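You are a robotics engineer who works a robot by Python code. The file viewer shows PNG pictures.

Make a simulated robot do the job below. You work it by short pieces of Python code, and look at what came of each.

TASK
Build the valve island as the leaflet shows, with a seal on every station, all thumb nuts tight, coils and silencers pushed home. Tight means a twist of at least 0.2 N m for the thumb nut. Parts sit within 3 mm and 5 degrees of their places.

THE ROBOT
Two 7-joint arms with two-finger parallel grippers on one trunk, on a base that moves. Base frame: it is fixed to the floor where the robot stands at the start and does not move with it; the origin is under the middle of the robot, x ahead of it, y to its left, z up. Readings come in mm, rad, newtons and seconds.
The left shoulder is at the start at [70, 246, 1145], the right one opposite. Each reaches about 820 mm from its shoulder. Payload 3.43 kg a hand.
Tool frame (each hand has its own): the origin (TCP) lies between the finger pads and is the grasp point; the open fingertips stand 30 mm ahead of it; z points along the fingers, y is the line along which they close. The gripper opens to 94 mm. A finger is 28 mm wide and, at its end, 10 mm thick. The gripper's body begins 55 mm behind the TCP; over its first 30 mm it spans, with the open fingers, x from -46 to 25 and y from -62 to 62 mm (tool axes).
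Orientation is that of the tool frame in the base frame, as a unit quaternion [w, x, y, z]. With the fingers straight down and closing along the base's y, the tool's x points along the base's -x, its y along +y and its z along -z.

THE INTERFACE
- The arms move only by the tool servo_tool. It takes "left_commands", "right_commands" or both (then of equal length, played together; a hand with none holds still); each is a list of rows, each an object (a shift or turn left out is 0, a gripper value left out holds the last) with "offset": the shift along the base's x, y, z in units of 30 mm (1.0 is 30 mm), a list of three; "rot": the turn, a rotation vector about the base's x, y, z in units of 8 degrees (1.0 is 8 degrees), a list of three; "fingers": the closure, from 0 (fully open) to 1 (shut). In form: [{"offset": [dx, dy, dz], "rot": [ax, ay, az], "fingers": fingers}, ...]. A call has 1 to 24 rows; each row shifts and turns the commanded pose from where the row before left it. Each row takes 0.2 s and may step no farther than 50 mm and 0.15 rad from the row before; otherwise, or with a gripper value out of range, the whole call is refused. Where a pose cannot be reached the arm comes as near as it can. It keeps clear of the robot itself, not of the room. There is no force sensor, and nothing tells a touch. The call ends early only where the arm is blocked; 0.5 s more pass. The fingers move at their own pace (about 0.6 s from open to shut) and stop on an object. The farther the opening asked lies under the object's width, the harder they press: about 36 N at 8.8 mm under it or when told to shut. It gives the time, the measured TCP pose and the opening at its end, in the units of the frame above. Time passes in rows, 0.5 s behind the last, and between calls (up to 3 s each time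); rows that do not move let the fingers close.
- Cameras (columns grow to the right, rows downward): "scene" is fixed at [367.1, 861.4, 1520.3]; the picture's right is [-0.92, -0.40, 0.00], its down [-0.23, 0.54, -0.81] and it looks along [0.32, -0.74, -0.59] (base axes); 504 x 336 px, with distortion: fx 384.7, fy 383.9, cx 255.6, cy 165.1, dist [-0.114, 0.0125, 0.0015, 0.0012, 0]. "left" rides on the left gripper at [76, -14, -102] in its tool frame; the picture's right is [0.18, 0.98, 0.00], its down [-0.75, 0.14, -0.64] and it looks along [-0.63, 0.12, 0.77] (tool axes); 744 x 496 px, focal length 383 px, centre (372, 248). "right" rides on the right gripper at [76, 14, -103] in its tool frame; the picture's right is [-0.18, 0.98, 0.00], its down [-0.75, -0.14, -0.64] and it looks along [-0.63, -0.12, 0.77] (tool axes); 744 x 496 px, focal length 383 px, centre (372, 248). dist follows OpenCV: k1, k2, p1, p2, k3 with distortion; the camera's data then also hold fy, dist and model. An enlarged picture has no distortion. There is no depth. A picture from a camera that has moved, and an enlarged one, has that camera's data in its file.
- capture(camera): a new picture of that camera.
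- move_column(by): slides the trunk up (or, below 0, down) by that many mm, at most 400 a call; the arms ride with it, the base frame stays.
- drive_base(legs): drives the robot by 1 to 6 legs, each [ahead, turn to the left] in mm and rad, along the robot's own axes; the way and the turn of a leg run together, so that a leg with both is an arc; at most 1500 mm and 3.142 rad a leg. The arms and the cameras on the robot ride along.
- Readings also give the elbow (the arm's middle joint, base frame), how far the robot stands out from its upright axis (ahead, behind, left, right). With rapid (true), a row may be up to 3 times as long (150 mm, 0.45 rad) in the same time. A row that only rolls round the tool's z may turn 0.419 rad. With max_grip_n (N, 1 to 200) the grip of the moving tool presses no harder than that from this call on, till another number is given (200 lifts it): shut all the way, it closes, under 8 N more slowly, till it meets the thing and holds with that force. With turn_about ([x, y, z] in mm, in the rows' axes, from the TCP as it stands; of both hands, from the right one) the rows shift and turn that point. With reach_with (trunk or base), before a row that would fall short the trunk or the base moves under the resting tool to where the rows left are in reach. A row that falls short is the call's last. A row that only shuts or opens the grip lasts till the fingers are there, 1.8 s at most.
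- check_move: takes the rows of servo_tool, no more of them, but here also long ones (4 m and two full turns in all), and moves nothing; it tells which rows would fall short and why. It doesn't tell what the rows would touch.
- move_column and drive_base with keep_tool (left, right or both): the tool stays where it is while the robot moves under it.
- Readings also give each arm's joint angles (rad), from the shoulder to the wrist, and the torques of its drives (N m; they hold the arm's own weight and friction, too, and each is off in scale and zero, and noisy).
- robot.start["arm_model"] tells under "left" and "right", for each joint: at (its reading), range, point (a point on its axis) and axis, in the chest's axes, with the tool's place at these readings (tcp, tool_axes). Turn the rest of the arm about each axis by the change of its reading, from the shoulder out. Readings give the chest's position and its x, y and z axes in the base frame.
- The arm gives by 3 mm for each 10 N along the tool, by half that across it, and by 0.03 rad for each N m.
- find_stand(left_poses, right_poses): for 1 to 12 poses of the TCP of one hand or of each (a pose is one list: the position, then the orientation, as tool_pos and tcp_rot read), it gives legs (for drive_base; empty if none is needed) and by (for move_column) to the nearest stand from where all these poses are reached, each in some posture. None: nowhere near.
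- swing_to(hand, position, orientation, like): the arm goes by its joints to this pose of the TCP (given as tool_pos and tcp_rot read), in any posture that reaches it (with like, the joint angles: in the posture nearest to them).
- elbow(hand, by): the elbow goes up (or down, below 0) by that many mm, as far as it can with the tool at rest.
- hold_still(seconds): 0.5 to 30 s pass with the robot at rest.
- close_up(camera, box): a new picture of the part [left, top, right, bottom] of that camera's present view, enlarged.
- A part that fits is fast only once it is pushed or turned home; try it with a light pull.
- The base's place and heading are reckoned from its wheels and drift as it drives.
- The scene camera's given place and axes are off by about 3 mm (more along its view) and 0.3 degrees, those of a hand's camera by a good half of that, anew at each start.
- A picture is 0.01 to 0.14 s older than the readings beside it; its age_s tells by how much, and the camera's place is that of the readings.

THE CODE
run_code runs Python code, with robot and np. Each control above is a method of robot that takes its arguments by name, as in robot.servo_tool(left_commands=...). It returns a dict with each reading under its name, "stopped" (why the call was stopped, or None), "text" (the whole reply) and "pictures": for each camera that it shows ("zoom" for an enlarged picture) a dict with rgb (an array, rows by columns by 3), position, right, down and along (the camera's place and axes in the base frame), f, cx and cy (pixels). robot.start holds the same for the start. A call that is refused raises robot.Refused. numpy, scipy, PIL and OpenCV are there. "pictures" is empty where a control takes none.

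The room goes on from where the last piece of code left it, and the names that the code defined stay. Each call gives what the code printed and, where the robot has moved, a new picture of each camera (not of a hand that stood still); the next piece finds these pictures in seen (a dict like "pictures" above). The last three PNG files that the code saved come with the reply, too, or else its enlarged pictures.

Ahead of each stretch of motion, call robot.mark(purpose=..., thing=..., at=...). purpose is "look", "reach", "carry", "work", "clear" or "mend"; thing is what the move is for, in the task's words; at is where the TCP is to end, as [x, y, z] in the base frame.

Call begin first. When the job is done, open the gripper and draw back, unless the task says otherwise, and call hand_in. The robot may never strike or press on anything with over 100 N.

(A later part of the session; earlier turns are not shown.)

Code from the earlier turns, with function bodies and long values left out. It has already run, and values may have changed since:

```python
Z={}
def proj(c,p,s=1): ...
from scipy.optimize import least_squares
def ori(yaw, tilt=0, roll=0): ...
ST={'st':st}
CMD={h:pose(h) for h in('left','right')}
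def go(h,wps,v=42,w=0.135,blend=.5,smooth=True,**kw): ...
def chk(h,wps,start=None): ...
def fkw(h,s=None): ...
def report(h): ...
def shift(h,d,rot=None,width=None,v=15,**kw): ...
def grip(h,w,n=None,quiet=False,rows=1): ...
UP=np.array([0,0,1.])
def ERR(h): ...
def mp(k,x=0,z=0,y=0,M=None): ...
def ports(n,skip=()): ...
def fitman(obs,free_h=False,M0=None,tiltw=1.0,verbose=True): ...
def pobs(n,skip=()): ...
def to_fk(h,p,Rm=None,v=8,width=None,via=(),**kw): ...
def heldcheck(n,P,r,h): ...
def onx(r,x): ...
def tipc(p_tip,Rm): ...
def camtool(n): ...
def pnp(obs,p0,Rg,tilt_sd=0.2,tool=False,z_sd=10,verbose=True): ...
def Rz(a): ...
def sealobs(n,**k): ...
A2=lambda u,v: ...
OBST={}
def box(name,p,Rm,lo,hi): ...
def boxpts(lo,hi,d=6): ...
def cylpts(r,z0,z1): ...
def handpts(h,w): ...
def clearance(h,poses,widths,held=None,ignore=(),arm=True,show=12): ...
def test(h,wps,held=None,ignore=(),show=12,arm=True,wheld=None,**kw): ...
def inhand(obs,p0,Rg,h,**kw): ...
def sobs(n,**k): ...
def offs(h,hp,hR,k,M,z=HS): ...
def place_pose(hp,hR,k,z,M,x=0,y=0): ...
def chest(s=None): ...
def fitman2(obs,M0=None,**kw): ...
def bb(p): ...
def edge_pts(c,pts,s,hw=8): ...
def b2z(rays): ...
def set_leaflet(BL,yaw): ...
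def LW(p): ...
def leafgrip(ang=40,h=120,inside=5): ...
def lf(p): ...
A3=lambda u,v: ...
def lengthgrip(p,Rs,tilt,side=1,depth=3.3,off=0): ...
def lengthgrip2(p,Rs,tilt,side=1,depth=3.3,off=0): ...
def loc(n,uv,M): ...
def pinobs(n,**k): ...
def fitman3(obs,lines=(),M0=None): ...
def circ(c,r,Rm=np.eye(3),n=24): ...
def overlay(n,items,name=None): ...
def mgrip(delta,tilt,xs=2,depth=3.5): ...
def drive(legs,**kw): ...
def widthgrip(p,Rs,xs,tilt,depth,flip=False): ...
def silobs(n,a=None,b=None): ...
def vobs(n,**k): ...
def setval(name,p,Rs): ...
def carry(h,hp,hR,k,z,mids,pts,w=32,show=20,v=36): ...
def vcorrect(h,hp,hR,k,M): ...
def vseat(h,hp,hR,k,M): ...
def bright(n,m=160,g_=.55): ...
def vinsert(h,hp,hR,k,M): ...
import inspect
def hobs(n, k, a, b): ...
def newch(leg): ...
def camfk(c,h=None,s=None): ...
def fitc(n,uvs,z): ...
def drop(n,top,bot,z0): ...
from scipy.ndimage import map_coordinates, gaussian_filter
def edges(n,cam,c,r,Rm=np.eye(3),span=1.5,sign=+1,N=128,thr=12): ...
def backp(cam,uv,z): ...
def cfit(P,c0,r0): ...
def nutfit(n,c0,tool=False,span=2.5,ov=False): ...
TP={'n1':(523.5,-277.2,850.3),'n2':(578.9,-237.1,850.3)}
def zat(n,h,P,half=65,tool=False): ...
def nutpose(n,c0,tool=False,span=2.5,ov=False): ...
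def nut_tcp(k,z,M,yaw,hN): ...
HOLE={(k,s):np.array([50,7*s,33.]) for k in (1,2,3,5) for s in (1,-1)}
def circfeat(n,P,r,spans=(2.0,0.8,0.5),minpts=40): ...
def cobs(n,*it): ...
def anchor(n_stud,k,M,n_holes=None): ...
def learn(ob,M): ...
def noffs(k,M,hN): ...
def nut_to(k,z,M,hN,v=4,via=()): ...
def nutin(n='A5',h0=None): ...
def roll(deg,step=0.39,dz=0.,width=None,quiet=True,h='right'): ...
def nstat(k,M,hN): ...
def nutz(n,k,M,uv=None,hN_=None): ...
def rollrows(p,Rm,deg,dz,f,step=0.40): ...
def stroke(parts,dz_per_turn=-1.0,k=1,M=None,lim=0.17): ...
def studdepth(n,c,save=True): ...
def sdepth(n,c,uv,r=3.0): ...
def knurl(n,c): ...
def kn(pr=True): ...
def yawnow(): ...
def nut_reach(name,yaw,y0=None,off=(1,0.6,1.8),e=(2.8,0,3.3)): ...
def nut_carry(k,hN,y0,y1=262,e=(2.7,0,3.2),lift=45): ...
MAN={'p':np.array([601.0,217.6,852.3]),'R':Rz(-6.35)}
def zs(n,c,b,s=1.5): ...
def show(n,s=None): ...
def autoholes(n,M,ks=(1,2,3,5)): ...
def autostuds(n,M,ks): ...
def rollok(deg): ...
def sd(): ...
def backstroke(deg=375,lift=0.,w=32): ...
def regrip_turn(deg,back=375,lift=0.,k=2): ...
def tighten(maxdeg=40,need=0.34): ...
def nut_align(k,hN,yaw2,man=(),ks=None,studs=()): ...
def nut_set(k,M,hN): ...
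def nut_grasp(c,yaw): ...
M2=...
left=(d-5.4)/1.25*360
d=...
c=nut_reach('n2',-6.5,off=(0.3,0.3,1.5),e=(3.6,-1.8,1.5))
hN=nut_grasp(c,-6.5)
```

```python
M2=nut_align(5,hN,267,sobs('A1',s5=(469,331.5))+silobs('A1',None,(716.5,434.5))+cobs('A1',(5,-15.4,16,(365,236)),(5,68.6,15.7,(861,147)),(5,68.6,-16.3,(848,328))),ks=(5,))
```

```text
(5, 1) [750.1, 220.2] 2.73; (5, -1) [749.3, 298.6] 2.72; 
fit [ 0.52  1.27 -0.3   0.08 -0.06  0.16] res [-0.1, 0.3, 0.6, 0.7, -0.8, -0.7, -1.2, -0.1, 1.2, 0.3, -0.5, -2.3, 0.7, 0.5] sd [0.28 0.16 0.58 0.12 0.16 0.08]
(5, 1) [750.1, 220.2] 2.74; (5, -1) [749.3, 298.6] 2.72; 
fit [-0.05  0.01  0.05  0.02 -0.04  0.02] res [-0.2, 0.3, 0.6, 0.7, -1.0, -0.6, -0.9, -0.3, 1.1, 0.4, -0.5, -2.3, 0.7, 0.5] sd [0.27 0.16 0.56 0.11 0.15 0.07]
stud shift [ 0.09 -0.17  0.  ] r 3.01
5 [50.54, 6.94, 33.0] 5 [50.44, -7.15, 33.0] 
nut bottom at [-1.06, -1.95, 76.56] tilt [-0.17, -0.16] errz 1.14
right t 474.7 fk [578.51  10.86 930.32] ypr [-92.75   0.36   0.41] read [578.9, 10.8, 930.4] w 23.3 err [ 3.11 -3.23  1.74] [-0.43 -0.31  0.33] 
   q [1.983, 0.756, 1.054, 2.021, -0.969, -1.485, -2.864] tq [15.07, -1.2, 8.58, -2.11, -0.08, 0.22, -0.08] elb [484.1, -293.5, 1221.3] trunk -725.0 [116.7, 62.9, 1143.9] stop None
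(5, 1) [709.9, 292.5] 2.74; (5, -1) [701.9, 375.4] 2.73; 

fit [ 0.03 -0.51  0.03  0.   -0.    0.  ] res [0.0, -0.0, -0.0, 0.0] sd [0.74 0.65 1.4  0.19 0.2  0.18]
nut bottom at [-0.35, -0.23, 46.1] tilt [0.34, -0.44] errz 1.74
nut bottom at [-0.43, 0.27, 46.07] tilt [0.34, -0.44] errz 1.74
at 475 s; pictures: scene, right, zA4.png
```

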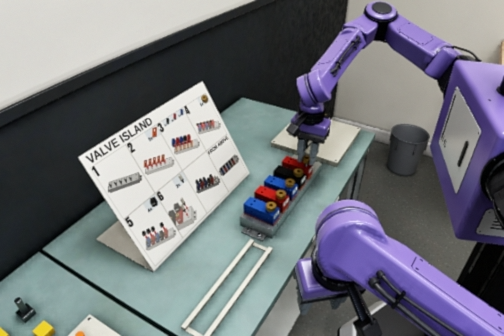

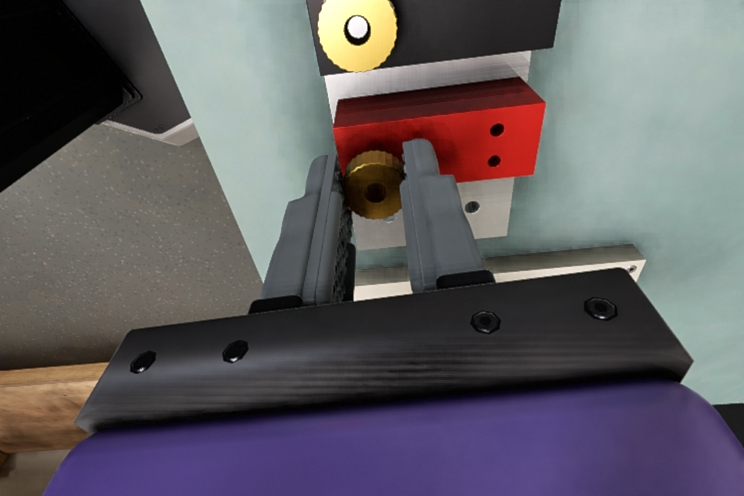

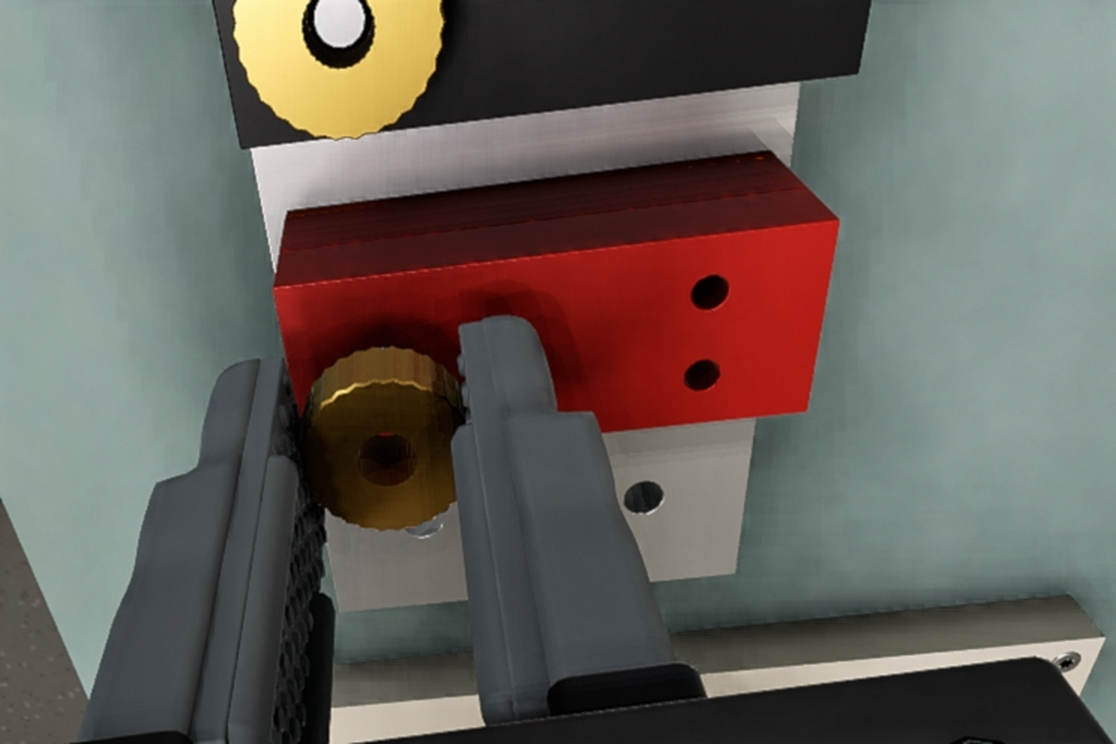

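```python
M2=fitman3(autoholes('A4',M2,(5,))+sobs('A4',s4=(339,20))+silobs('A4',None,(644,497.5))+cobs('A4',(5,-15.4,16,(274,288)),(5,68.6,15.7,(839,220)),(5,68.6,-16.3,(807,411))),M0=M2);a=noffs(5,M2,hN)
if np.hypot(*a[:2])<1.5 and nut_set(5,M2,hN) and rollok(390):
    robot.mark(purpose='work',thing='screw the thumb nut down on station 5',at=[578,11,917])
    roll(390,step=0.415,dz=-0.5);nstat(5,M2,hN);report('right');sd()
show('A5',0.7)
```

```text
(5, 1) [709.9, 292.5] 2.74; (5, -1) [701.9, 375.4] 2.73; 
fit [ 0.35  0.26  0.41  0.08  0.08 -0.13] res [-0.6, -1.2, -1.0, -1.0, -0.6, 2.0, -1.6, 0.9, 1.2, -0.8, 2.4, -0.3, 1.1, 1.6] sd [0.24 0.17 0.65 0.14 0.15 0.07]
nut bottom at [-0.36, 0.02, 45.9] tilt [0.43, -0.5] errz 1.74
right t 475.4 fk [578.22  11.08 925.34] ypr [-92.75   0.31   0.27] read [577.2, 10.5, 926.1] w 23.3 err [ 2.37 -2.84  1.66] [-0.38 -0.17  0.33] 
   q [1.972, 0.754, 1.051, 2.019, -0.981, -1.475, -2.866] tq [15.3, -1.73, 8.38, -2.31, -0.1, 0.23, -0.05] elb [484.1, -293.7, 1219.8] trunk -725.0 [116.7, 63.0, 1143.9] stop None
nut bottom at [-0.74, 0.21, 40.92] tilt [0.29, -0.46] errz 1.66
nut bottom at [0.25, 0.18, 39.54] tilt [0.54, -0.41] errz 4.28
lag 2.5423206431232757
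t 479.8 q7 2.595 tq7 0.0 yawerr 0.34 nut [0.07, -0.19, 37.88] err [2.8, -3.26, 3.12] w 23.4 chz 1145.5
right t 479.8 fk [578.65  10.65 922.3 ] ypr [-122.74    0.14    0.07] read [577.7, 10.7, 922.3] w 23.4 err [ 2.8  -3.26  3.12] [-0.21  0.1   0.34] 
   q [2.63, -0.258, 0.166, 2.014, 0.424, -0.686, 2.595] tq [14.09, 3.11, -1.22, -6.14, -0.09, 0.21, 0.0] elb [378.8, -52.6, 1373.1] trunk -725.0 [115.7, 63.4, 1145.5] stop None
  nut top in tool [0.4, -0.1, 19.2] stud depth 7.8 score 7.9
at 480 s; pictures: scene, right, zA5.png
```

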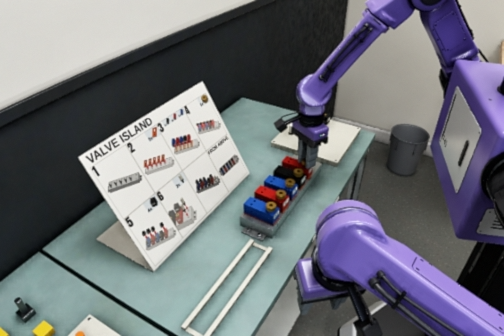

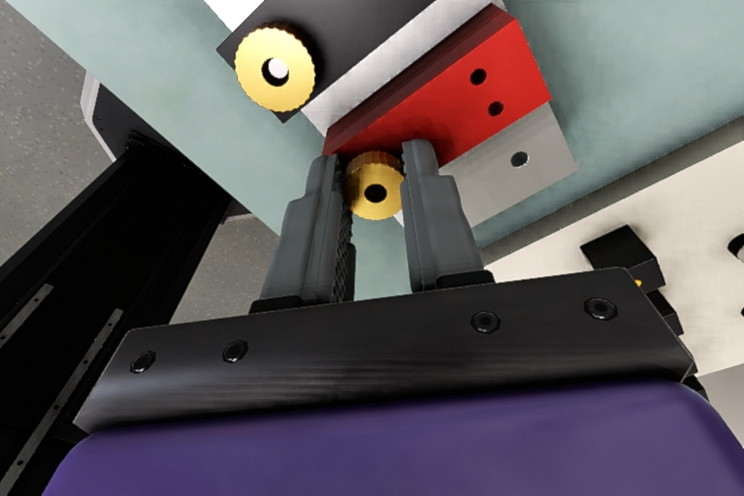

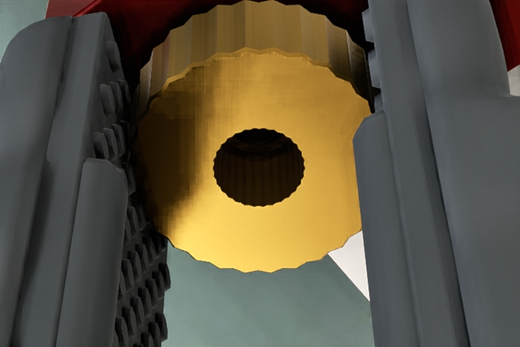

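```python
c,d=regrip_turn(390,back=390,lift=0.5,k=5)
c,d=regrip_turn(390,back=390,k=5)
left=(d-5.4)/1.25*360;print('left',left)
if 200<left<380:
    c,d=regrip_turn(343,back=390,k=5)
    roll(24,step=np.radians(4.0)+1e-6);kn();tighten(30)
zs('A12','right',[230,20,650,300]);show('A12')
```

```text
nut top in tool [0.7, -0.1, 18.6] stud depth 7.9 score 9.3
  q7 -2.829
t 488.6 q7 2.616 tq7 -0.01 yawerr -0.25 nut [0.76, -0.02, 36.53] err [3.5, -3.26, 2.78] w 23.5 chz 1144.7
  nut top in tool [0.1, -0.1, 19.0] stud depth 7.85 score 7.1
  nut top in tool [0.6, -0.2, 18.7] stud depth 7.9 score 12.4
  q7 -2.831
t 497.4 q7 2.613 tq7 0.01 yawerr 0.03 nut [0.72, -0.06, 33.97] err [3.38, -3.34, 1.8] w 23.2 chz 1144.8
  nut top in tool [0.4, -0.1, 18.5] stud depth 9.55 score 7.0
left 1195.1999999999941
at 497 s; pictures: scene, right, zA12.png
```

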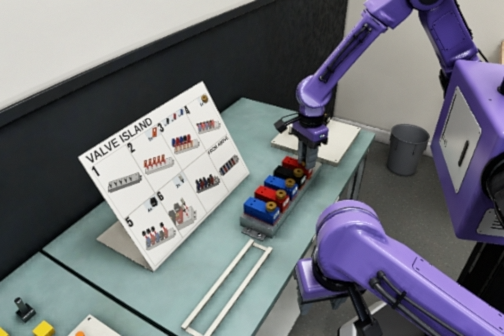

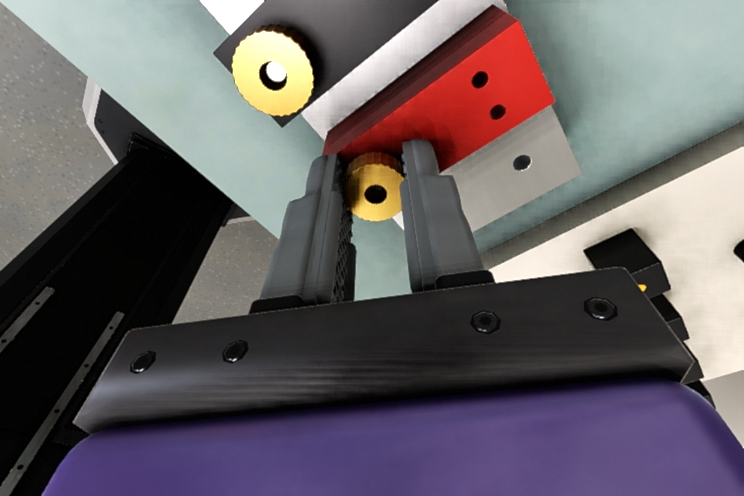

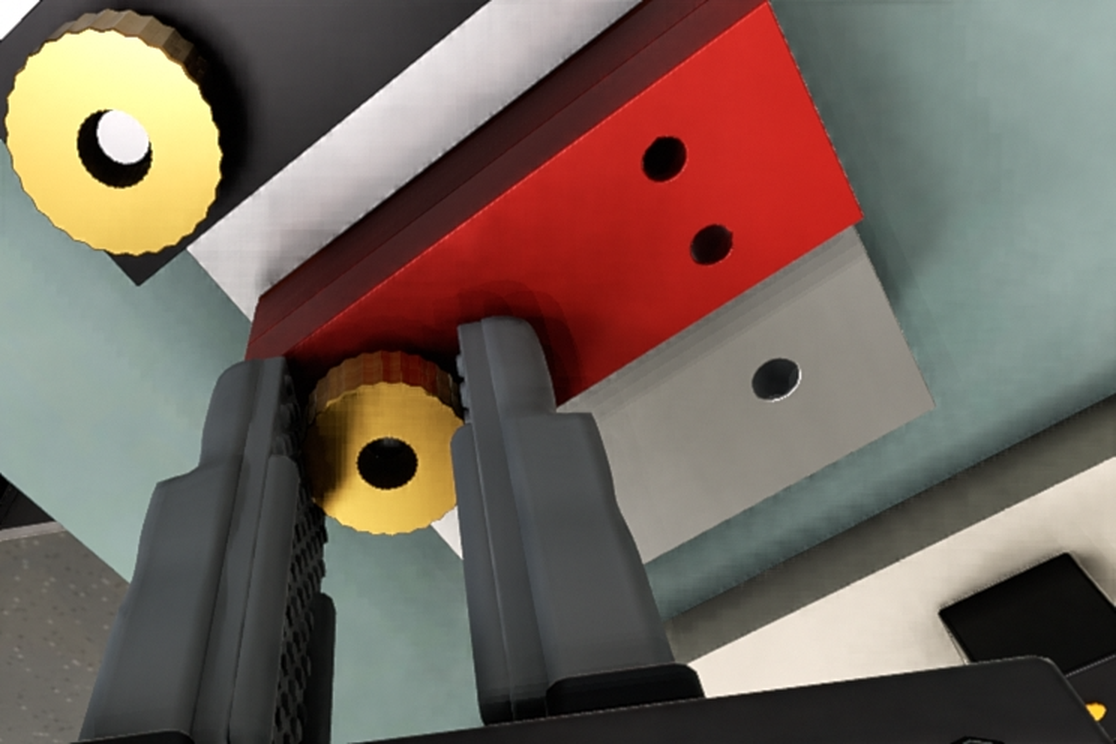

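```python
c,d=regrip_turn(343,back=390,k=5)
roll(24,step=np.radians(4.0)+1e-6);kn();tighten(30);sd();show('A5',0.7)
```

```text
nut top in tool [0.2, 0.0, 18.3] stud depth 6.5 score 13.3
  q7 -2.831
t 506.4 q7 2.075 tq7 0.26 yawerr 0.45 nut [0.26, -0.21, 33.35] err [3.54, -3.3, 2.37] w 23.2 chz 1145.3
  nut top in tool [0.1, -0.1, 18.2] stud depth 5.45 score 32.2
t 508.0 q7 2.367 tq7 0.39 w 23.3 | nut xy [0.63, 0.03] top [0.1, -0.1, 18.1] knurl -1.51 nut angle mod 12: 1.69
turned 0 best 0.39
  nut top in tool [0.1, -0.1, 18.1] stud depth 5.35 score 12.7
at 508 s; pictures: scene, right, zA5.png
```

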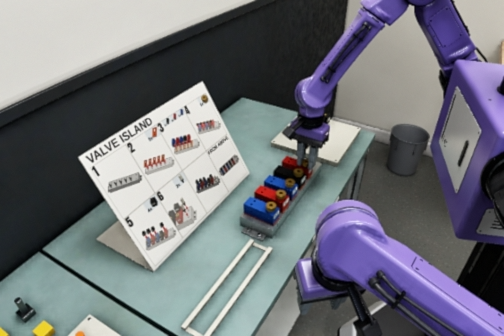

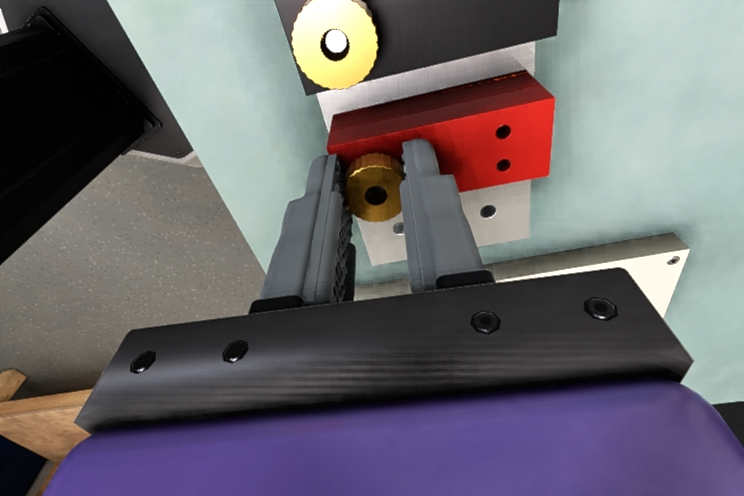

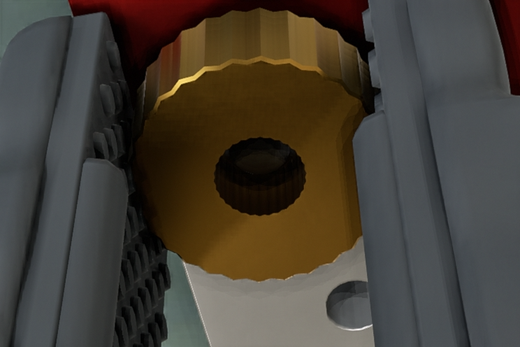

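```python
box('nut5',mp(5,0,33,M=M2),M2['R'],(-12.5,-12.5,0),(12.5,12.5,15.5))
print(list(Z.keys()))
zs('Lf','scene',[120,185,222,253]);show('Lf',2)
show('T5');show('T2')
```

```text
['a', 'b', 'c', 'd', 'e', 'f', 'g', 'h', 'i', 'all', 'shelf', 'base', 'rob', 'rob2', 'r1', 'r2', 'r3', 'bk', 'A1', 'A2', 'A3', 'A4', 'P1l', 'P1r', 'A5', 'A6', 'A7', 'A8', 'A9', 'A10', 'A11', 'A12', 'A13', 'B1', 'all2', 'lf', 'B2', 'B3', 'B4', 'B5', 'B6', 'B7', 'B8', 'B9', 'B10', 'rf1', 'rf2', 'C1', 'C2', 'C3', 'C4', 'C5', 'C6', 'C7', 'wl', 'D1', 'D2', 'D3', 'ng', 'L1', 'L2', 'all3', 'D4', 'E1', 'D5', 'D6', 'D7', 'D8', 'D9', 'D10', 'D11', 'P2r', 'E2', 'E3', 'E4', 'E5', 'E6', 'R2a', 'E7', 'E8', 'E9', 'E10', 'E11', 'V1', 'V2', 'V3', 'V4', 'V5', 'V6', 'V7', 'K1', 'K2', 'K3', 'K4', 'K5', 'U1', 'U2', 'U3', 'U4', 'U5', 'U6', 'W1', 'W2', 'W3', 'W4', 'W5', 'W6', 'W7', 'W8', 'P3r', 'L3', 'all4', 'X0', 'X1', 'X2', 'Y1', 'Y2', 'Y3', 'Y4', 'N0', 'N1', 'N2', 'N3', 'N4', 'N5', 'N6', 'N7', 'N8', 'N9', 'T5', 'T4', 'T2']
at 508 s; pictures: zLf.png, zT5.png, zT2.png
```

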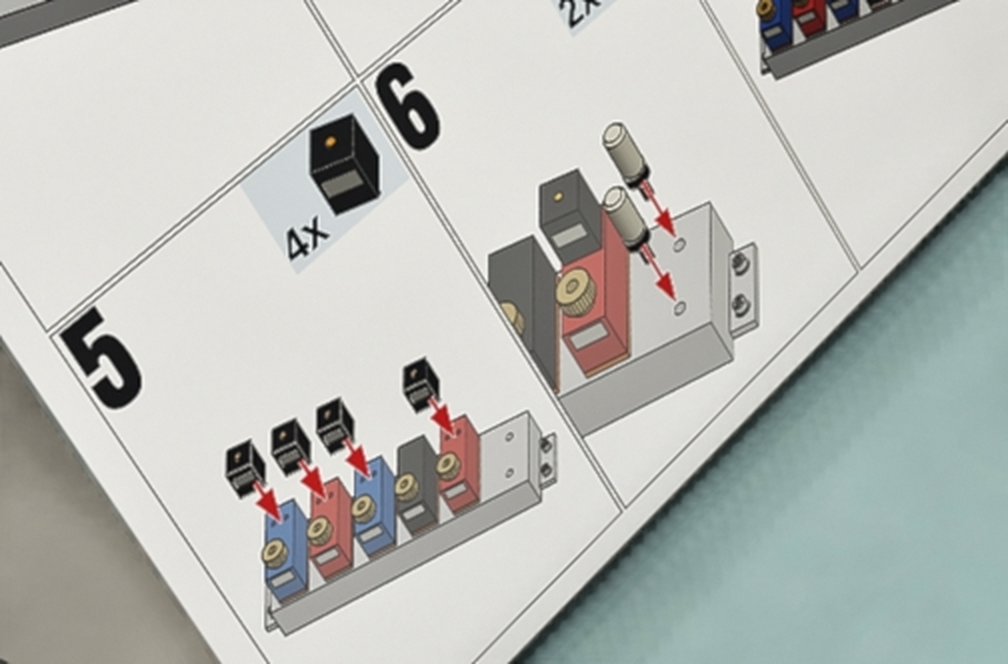

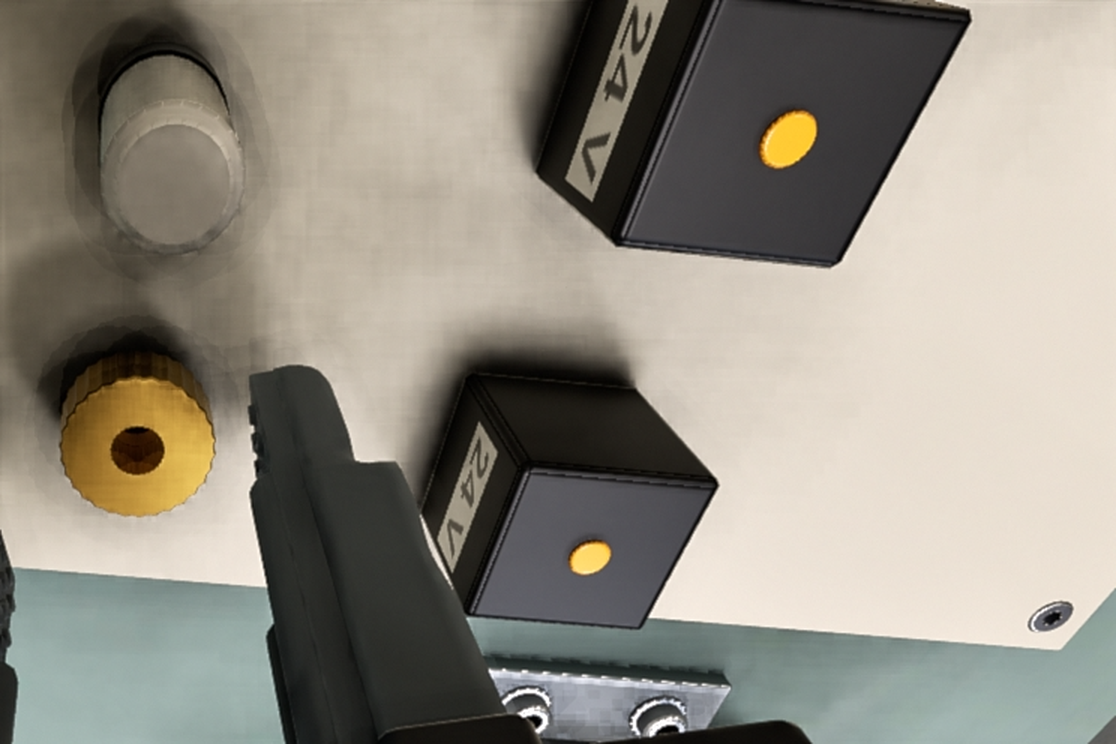

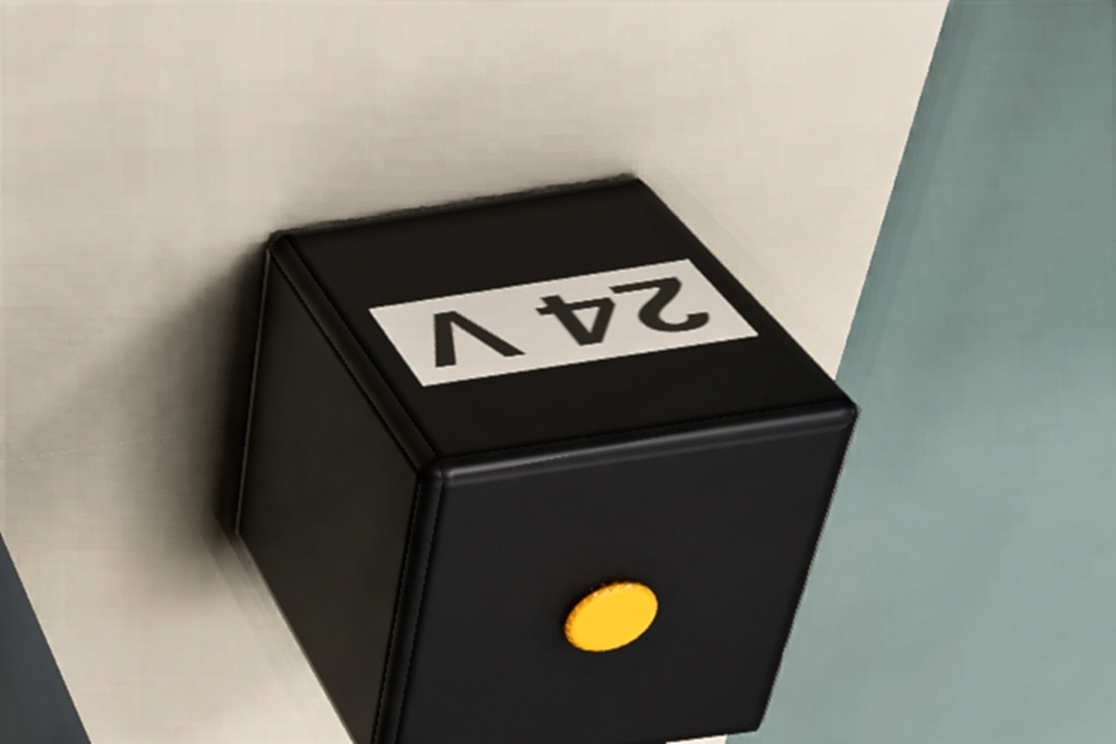

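```python
views=[('T2',851.38,'c4',-1,dict(led=(611,617),bm=(369,309),bp=(689,259),tp=(758,335),tm=(423,386))),
('T5',851.39,'c4',1,dict(led=(590,557),bm=(479,422),tm=(498,452),tp=(453,574),bp=(438,540))),
('T5',851.39,'c3',1,dict(led=(789,139),bp=(566,180),tp=(592,202))),
('N6',852.4,'c2',-1,dict(led=(398,230),tm=(572,134),bm=(608,102),bp=(614,261),tp=(582,299))),
('N6',852.4,'c3',-1,dict(led=(457,593),tm=(597,501),bm=(625,469),bp=(627,577),tp=(603,617)))]
cams={n:camfk(Z[n]) for n in ('T2','T5','N6')}
def cmodel(D,side): 
    d,a,z1,z2=D;return dict(led=(0,0,0),tp=(side*d,a,-z1),tm=(side*d,-a,-z1),bp=(side*d,a,-z2),bm=(side*d,-a,-z2))
def f(x):
    r=[]
    for i,(n,zn,cn,side,ob) in enumerate(views):
        p=np.r_[np.array(TP[cn][:2])+x[5+4*i:7+4*i],zn+x[4]+x[8+4*i]];Rm=Rz(-6.5+x[7+4*i]);m=cmodel(x[:4],side)
        for k,uv in ob.items(): r+=list(proj(cams[n],p+Rm@np.array(m[k]),1.5)-uv)
        r+=[x[5+4*i]/1.2,x[6+4*i]/1.2,x[7+4*i]/1.0,x[8+4*i]/0.4]
    return np.array(r)
s=least_squares(f,np.r_[14,11,10,20,18.7,np.zeros(20)]);print(s.x[:5],np.sqrt(np.diag(np.linalg.inv(s.jac.T@s.jac)))[:5]);print(s.x[5:].reshape(-1,4));print(np.round(s.fun,1).tolist())
x=s.x;p=np.r_[np.array(TP['c4'][:2])+x[5:7],851.38+x[4]+x[8]];Rm=Rz(-6.5+x[7])
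def cbox(hx,hy,z0,z1): return np.array([[a*hx,b*hy,z] for a in (-1,1) for b in (-1,1) for z in (z0,z1)])
def wire(C):
    E=[(i,j) for i in range(8) for j in range(i) if bin(i^j).count('1')==1];return np.concatenate([np.linspace(C[i],C[j],14) for i,j in E])
overlay('T2',[(p+wire(cbox(14,13,-1,-33))@Rm.T,'red'),(circ(p,3),'blue')])
```

```text
[15.25 11.15  9.9  19.69 18.83] [0.1  0.06 0.12 0.15 0.58]
[[-0.07  0.26  0.15 -0.39]
 [ 0.28 -0.81  0.63 -0.04]
 [ 0.49 -0.53  0.2   0.08]
 [ 0.87  0.45 -0.04  0.06]
 [ 0.6  -0.2   0.06  0.3 ]]
[0.3, -0.1, -0.5, 1.2, 1.4, 2.0, 0.6, -1.1, -1.8, -1.8, -0.1, 0.2, 0.2, -1.0, -0.1, 0.7, 0.7, -0.1, -0.7, -0.2, -0.2, -0.8, 0.4, 0.6, 0.2, -0.7, 0.6, -0.1, -0.4, 0.2, 0.4, 0.2, 0.1, -0.4, 0.4, -0.4, 0.2, 0.2, -0.5, 0.3, 1.6, 1.9, -1.3, -1.5, -0.9, -1.4, 1.2, 0.4, 0.7, 0.4, -0.0, 0.1, -0.0, -1.0, 0.3, 8.3, -1.7, -3.2, 0.7, -4.7, 0.8, -0.2, 0.5, -0.2, 0.1, 0.7]
at 508 s; pictures: zT2.png
```

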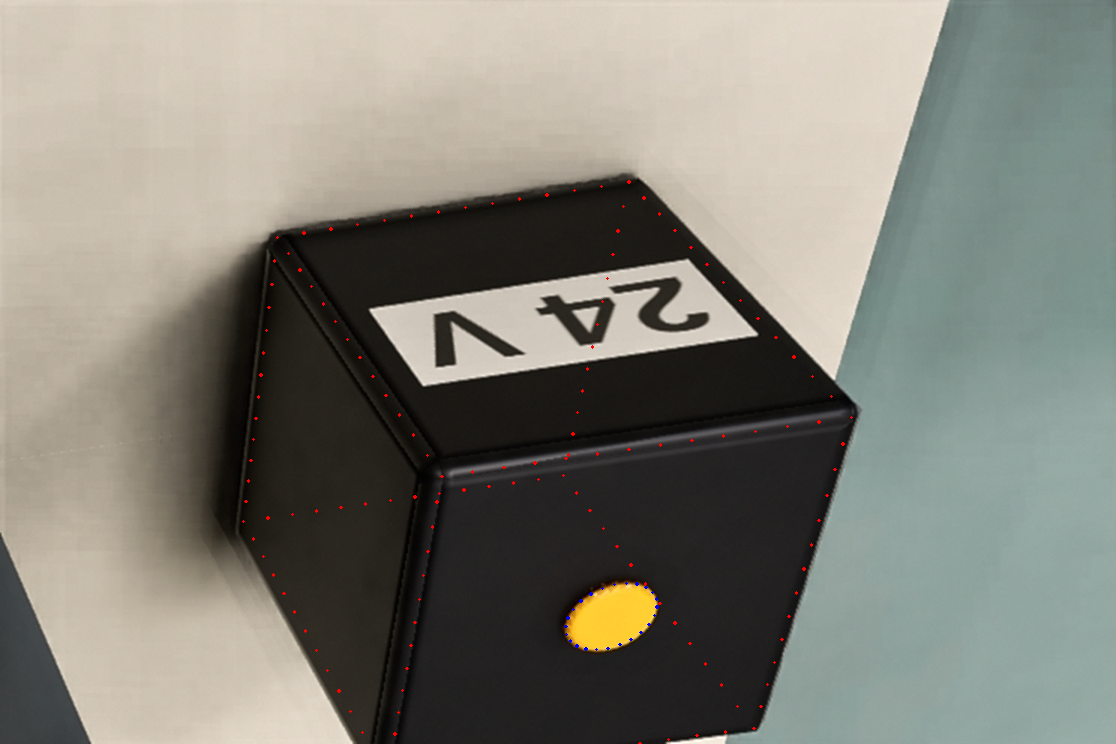

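```python
COIL={k:np.array(v,float) for k,v in cmodel((15.2,11.17,9.9,19.7),-1).items()}
def coil_reach(name,wrel,yaw=-6.5,e=(3,-2.5,1.5),lift=34,thing='tightened thumb nut',release=True,zc=975):
    p,Rm=CMD['right'];y0=yawnow();P=np.array(TP[name])+(0.3,0,1.3);tg=P+UP*41-np.array(e)
    a=p+UP*lift;b=tg+UP*30;m=(a+b)/2;m[2]=max(m[2]+6,zc) if np.linalg.norm((a-b)[:2])>200 else m[2]+6
    wps=[(a,None,wrel),(m,ori((y0+yaw)/2),42),(b,ori(yaw),42),(tg,ori(yaw),42,18)]
    test('right',wps,ignore=('trayparts',),show=6,w=0.14);r=chk('right',wps)
    if not r['text'].startswith('every'): return None
    if release:
        robot.mark(purpose='clear',thing=thing,at=[float(x) for x in np.round(a)])
        grip('right',wrel,quiet=True)
    robot.mark(purpose='reach',thing='coil on the tray',at=[float(x) for x in np.round(P+UP*10)])
    go('right',wps,v=42,w=0.14)
    zat('C1','right',P-UP*12-Rz(yaw)@np.array([6,0,0]),81);show('C1');return P
P=coil_reach('c4',34)
```

```text
clear: [] of 16 q_end [ 2.56  0.57  0.1   1.96 -0.6  -0.87  0.98]
every row is in reach
right t 512.1 fk [ 633.48 -152.79  912.3 ] ypr [-6.48  0.25  0.22] read [631.6, -153.9, 911.3] w 42.1 err [ 3.89 -3.12  2.5 ] [ 0.19 -0.27  0.02] 
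   q [2.559, 0.567, 0.098, 1.96, -0.6, -0.864, 0.974] tq [13.99, -5.68, 4.63, -5.06, -0.09, 0.19, -0.05] elb [422.5, -280.6, 1333.7] trunk -725.0 [115.1, 61.4, 1144.8] stop None
at 512 s; pictures: scene, right, zC1.png
```

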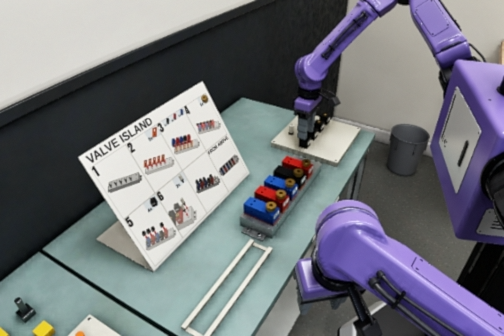

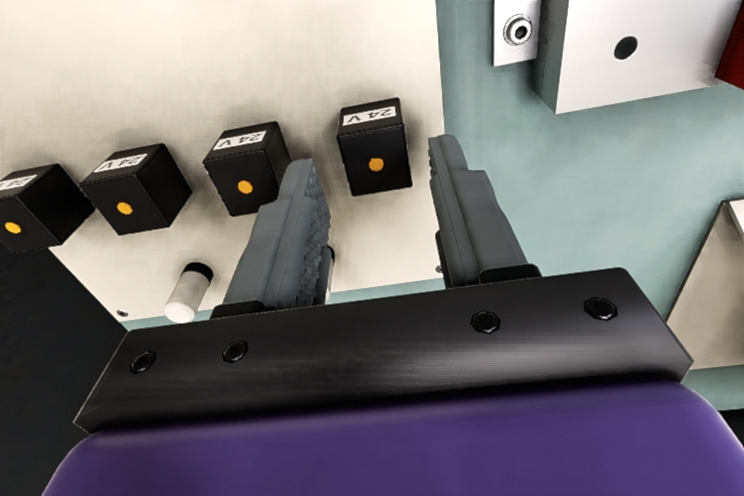

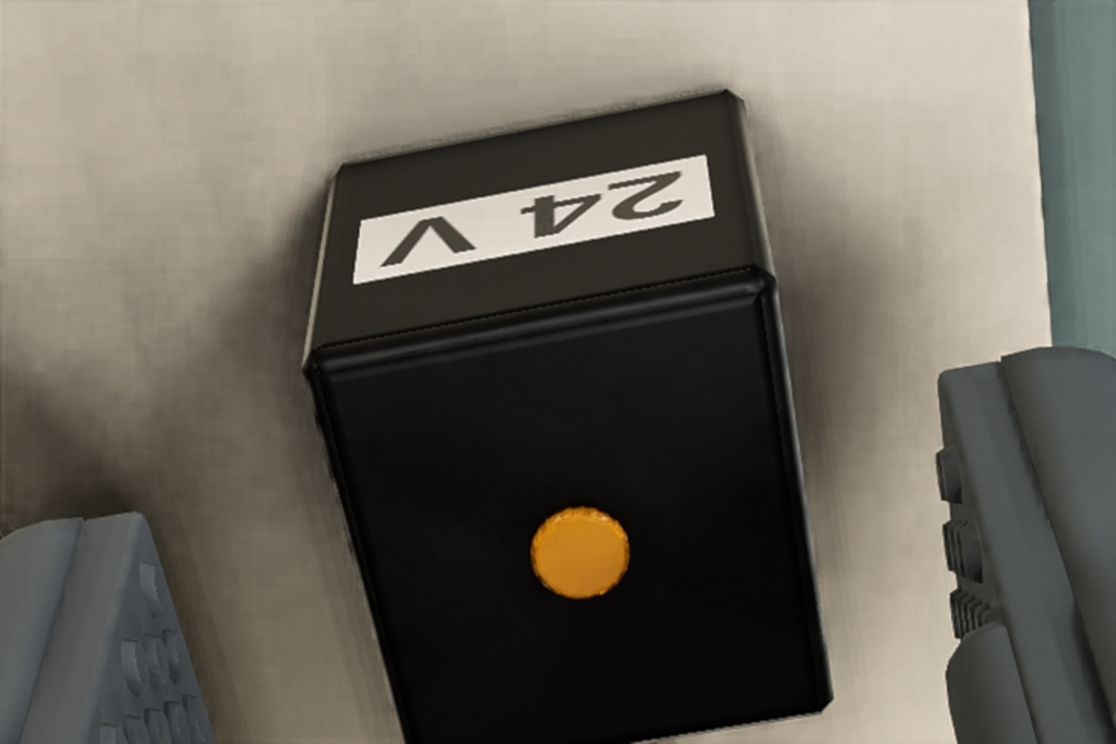

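```python
import cv2
from scipy.ndimage import label as cclabel, binary_fill_holes
def coilfeat(n,p0,R0_,tool=False):
    cam=camtool(n) if tool else camfk(Z[n]);im=Z[n]['rgb'].astype(float);ob=[]
    o=(im[...,0]-im[...,2]>70)&(im[...,0]>110);L,k=cclabel(o);uv0=proj(cam,p0)
    cs=[(np.argwhere(L==i).mean(0)[::-1]+.5,(L==i).sum()) for i in range(1,k+1) if (L==i).sum()>300]
    uv,ar=min(cs,key=lambda c:np.linalg.norm(c[0]-uv0));ob.append((n,(0,0,-0.3),uv*1.5));d=uv-uv0
    Q=np.array([proj(cam,p0+R0_@COIL[k])+d for k in ('bm','bp','tp','tm')]);g=gaussian_filter(im.mean(2),0.7);cen=Q.mean(0)
    for span in (9,3):
        lines=[]
        for i in range(4):
            a,b=Q[i],Q[(i+1)%4];t=(b-a)/np.linalg.norm(b-a);nn=np.array([t[1],-t[0]]);nn*=np.sign(nn@((a+b)/2-cen));pts=[]
            for s_ in np.linspace(.2,.8,30):
                ts=np.linspace(-span,span,8*span+1);P=a+(b-a)*s_+np.outer(ts,nn);pr=map_coordinates(g,[P[:,1]-.5,P[:,0]-.5],order=1);gr=-np.gradient(pr)
                idx=np.where(gr>0.6*gr.max())[0];j=idx[-1];idx=idx[idx>=j-12];pts.append((gr[idx]@P[idx])/gr[idx].sum())
            vx,vy,x0,y0=cv2.fitLine(np.float32(pts),cv2.DIST_HUBER,0,0.01,0.01).ravel();lines.append(np.array([vy,-vx,vx*y0-vy*x0],float))
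        Q=np.array([(lambda h:h[:2]/h[2])(np.cross(lines[i-1],lines[i])) for i in range(4)]);cen=Q.mean(0)
    ob+=[(n,COIL[k],q*1.5) for k,q in zip(('bm','bp','tp','tm'),Q)];print(np.round([o[2] for o in ob],1).tolist());return ob
pC,RC=pnp(coilfeat('C1',P,Rz(-6.5)),P,Rz(-6.5),tilt_sd=0.3)
```

```text
[[580.5, 552.6], [360.9, 220.5], [705.9, 154.4], [714.5, 216.8], [352.6, 284.4]]
pnp p [ 632.97 -152.24  870.54] zyx [-6.25  0.58  0.06] d [ 0.38 -0.03  0.24  0.06  0.58  0.25] res [-0.7, -1.8, -0.9, 1.2, 1.3, 0.9, 0.9, -0.6, -0.6, 0.3]
at 512 s; pictures: none, as the robot has not moved
```

```python
RT=np.diag([-1.,1,-1])
def coil_inhand(h0=None,R0_=None):
    h0=np.array([0,0,10.]) if h0 is None else h0;R0_=RT if R0_ is None else R0_
    zat('C2','right',(6,0,19),87,tool=True);return pnp(coilfeat('C2',h0,R0_,tool=True),h0,R0_,tilt_sd=0.3,tool=True)
def coil_grasp(pC,RC):
    yaw=np.degrees(np.arctan2(RC[1,0],RC[0,0]));yaw=(yaw-6.4)/2
    to_fk('right',pC+UP*10,ori(yaw),v=11,width=38)
    hC,RhC=coil_inhand()
    if abs(hC[1])>1.5 or abs(hC[0])>3:
        shift('right',fkw('right')[1]@np.array([hC[0],hC[1],0])*0.7,v=4,smooth=False)
    grip('right',0,200);return coil_inhand(hC)
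hC,RhC=coil_grasp(pC,RC);show('C2')
```

```text
right t 513.4 fk [ 632.14 -152.23  879.93] ypr [-5.97  0.09  0.19] read [630.7, -153.2, 879.9] w 38.3 err [ 3.06 -3.11  1.89] [ 0.37 -0.37  0.38] 
   q [2.463, 0.559, 0.105, 1.943, -0.663, -0.78, 0.972] tq [15.4, -4.34, 4.22, -4.12, -0.1, 0.21, -0.08] elb [441.7, -270.2, 1320.5] trunk -725.0 [115.1, 61.4, 1145.3] stop None
[[579.6, 555.6], [345.0, 179.3], [720.7, 114.9], [731.1, 195.3], [334.0, 262.2]]
pnp p [-0.23 -0.05  9.37] zyx [-179.84   -0.65 -179.86] d [ 0.23 -0.05  0.63  0.14  0.65 -0.16] res [0.0, -2.2, -1.1, 1.7, 1.7, 1.2, 0.7, -0.3, -1.4, -0.3]
right t 514.0 fk [ 630.52 -152.15  879.3 ] ypr [-5.83  0.01  0.11] read [630.6, -153.6, 880.7] w 26.9 err [ 1.44 -3.03  1.27] [ 0.3  -0.29  0.51] 
   q [2.464, 0.557, 0.103, 1.948, -0.665, -0.777, 0.972] tq [14.9, -5.07, 4.55, -4.31, 0.0, 0.15, -0.05] elb [438.7, -274.7, 1322.2] trunk -725.0 [115.1, 61.4, 1145.3] stop None
Traceback (most recent call last):
  File "code184", line 12, in <module>
    hC,RhC=coil_grasp(pC,RC);show('C2')
           ~~~~~~~~~~^^^^^^^
  File "code184", line 11, in coil_grasp
    grip('right',0,200);return coil_inhand(hC)
                               ~~~~~~~~~~~^^^^
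  File "code184", line 4, in coil_inhand
    zat('C2','right',(6,0,19),87,tool=True);return pnp(coilfeat('C2',h0,R0_,tool=True),h0,R0_,tilt_sd=0.3,tool=True)
                                                       ~~~~~~~~^^^^^^^^^^^^^^^^^^^^^^^
  File "code183", line 7, in coilfeat
    uv,ar=min(cs,key=lambda c:np.linalg.norm(c[0]-uv0));ob.append((n,(0,0,-0.3),uv*1.5));d=uv-uv0
          ~~~^^^^^^^^^^^^^^^^^^^^^^^^^^^^^^^^^^^^^^^^^^
ValueError: min() iterable argument is empty
at 514 s; pictures: scene, right, 733_zoom.png, 735_zoom.png
```

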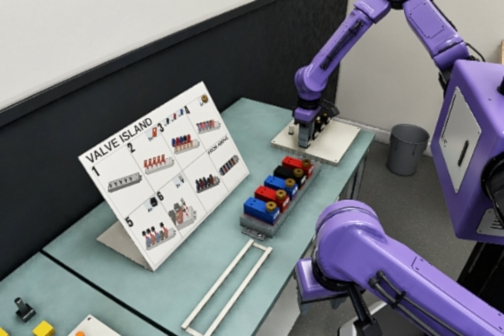

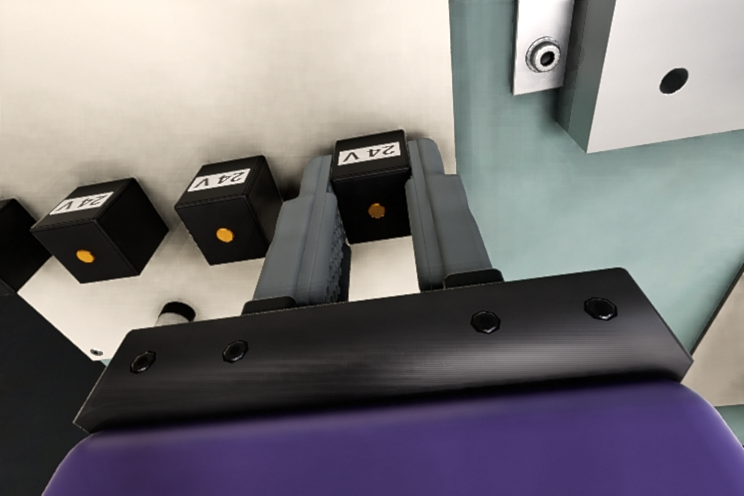

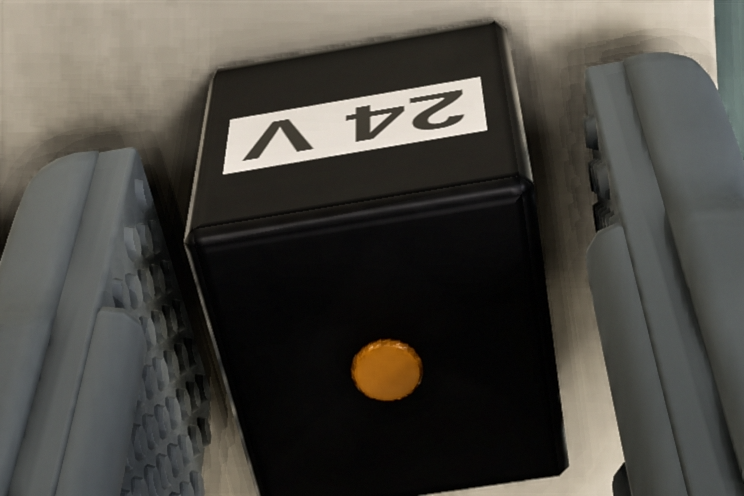

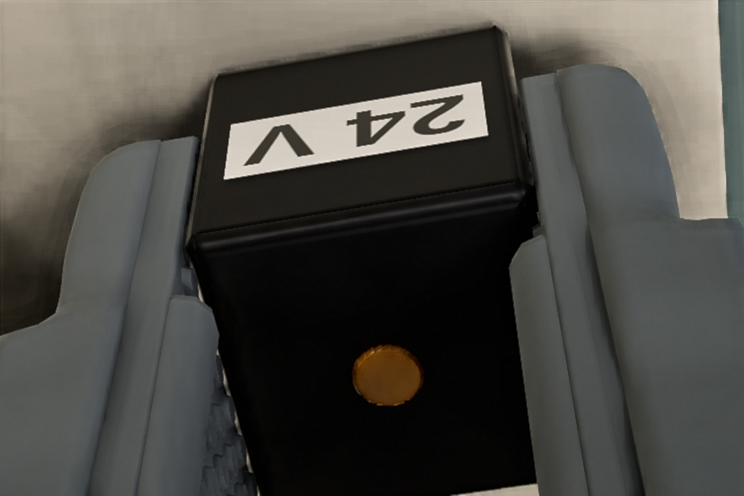

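```python
src=inspect.getsource(coilfeat).replace("(im[...,0]-im[...,2]>70)&(im[...,0]>110)","(im[...,0]-im[...,2]>35)&(im[...,0]>1.8*im[...,2])");exec(src)
def coil_inhand(h0=None,R0_=None):
    h0=np.array([0,0,10.]) if h0 is None else h0;R0_=RT if R0_ is None else R0_
    zat('C2','right',(6,0,19),87,tool=True);return pnp(coilfeat('C2',h0,R0_,tool=True),h0,R0_,tilt_sd=0.08,tool=True)
hC,RhC=coil_inhand()
CH_=32.8
coilpts=np.r_[wire(cbox(15,14,0,-CH_)),[[0,7,-CH_-13],[0,-7,-CH_-13]]]
def coil_tcp(k,h,M,hC,RhC):
    a,b=HOLE[(k,1)],HOLE[(k,-1)];c=(a+b)/2;ang=np.degrees(np.arctan2(-(a-b)[0],(a-b)[1]))
    Rc=M['R']@Rz(ang);Rt=Rc@RhC.T;return mp(k,c[0],33+h+CH_,c[1],M=M)-Rt@hC,Rt
def coil_carry(k,hC,RhC,e=(3,-1.5,2)):
    tg,Rt=coil_tcp(k,45,MAN,hC,RhC);tg=tg-np.array(e);p,Rm=CMD['right'];a=p+UP*20;b=p+UP*62
    m=b*.6+tg*.4;m[2]=tg[2]+6
    wps=[(a,None,None,9),(b,None),(m,None),(tg+UP*5,Rt),(tg,Rt,None,10)]
    test('right',wps,hC+coilpts@RhC.T,wheld=27,ignore=('trayparts','tray'),show=14,w=0.14);r=chk('right',wps)
    if not r['text'].startswith('every'): return False
    robot.mark(purpose='carry',thing=f'coil to the valve of station {k}',at=[float(x) for x in np.round(coil_tcp(k,0,MAN,hC,RhC)[0])])
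    go('right',wps,v=40,w=0.14);zs('C3','right',[160,0,610,300]);show('C3');return True
for k in (1,2,3,5): HOLE[(k,1)]=np.array([50.5,6.4,33]);HOLE[(k,-1)]=np.array([50.35,-7.6,33])
del OBST['c4'];coil_carry(1,hC,RhC)
```

```text
[[580.8, 563.7], [346.5, 186.5], [721.6, 122.3], [732.6, 203.4], [335.2, 270.0]]
pnp p [-0.35 -0.01  8.77] zyx [-179.76   -0.08 -179.98] d [ 0.35 -0.01  1.23  0.02  0.08 -0.24] res [0.1, -2.7, -1.5, 2.7, 2.2, 2.2, 0.9, -1.1, -1.7, -0.9]
clear: [('table', 'held', 10.9, 0)] of 14 q_end [ 2.18 -0.21  0.62  1.15 -0.07 -1.31  1.43]
every row is in reach
right t 517.4 fk [649.17 209.53 972.37] ypr [-6.4   0.28  0.06] read [648.6, 208.9, 972.3] w 26.9 err [ 1.48 -3.45  2.5 ] [ 0.05 -0.21  0.32] 
   q [2.187, -0.209, 0.623, 1.157, -0.075, -1.306, 1.431] tq [19.63, 4.21, 3.33, -7.21, -0.07, 0.21, -0.08] elb [457.8, -40.8, 1291.0] trunk -725.0 [116.8, 62.2, 1144.6] stop None
at 517 s; pictures: scene, right, zC3.png
```

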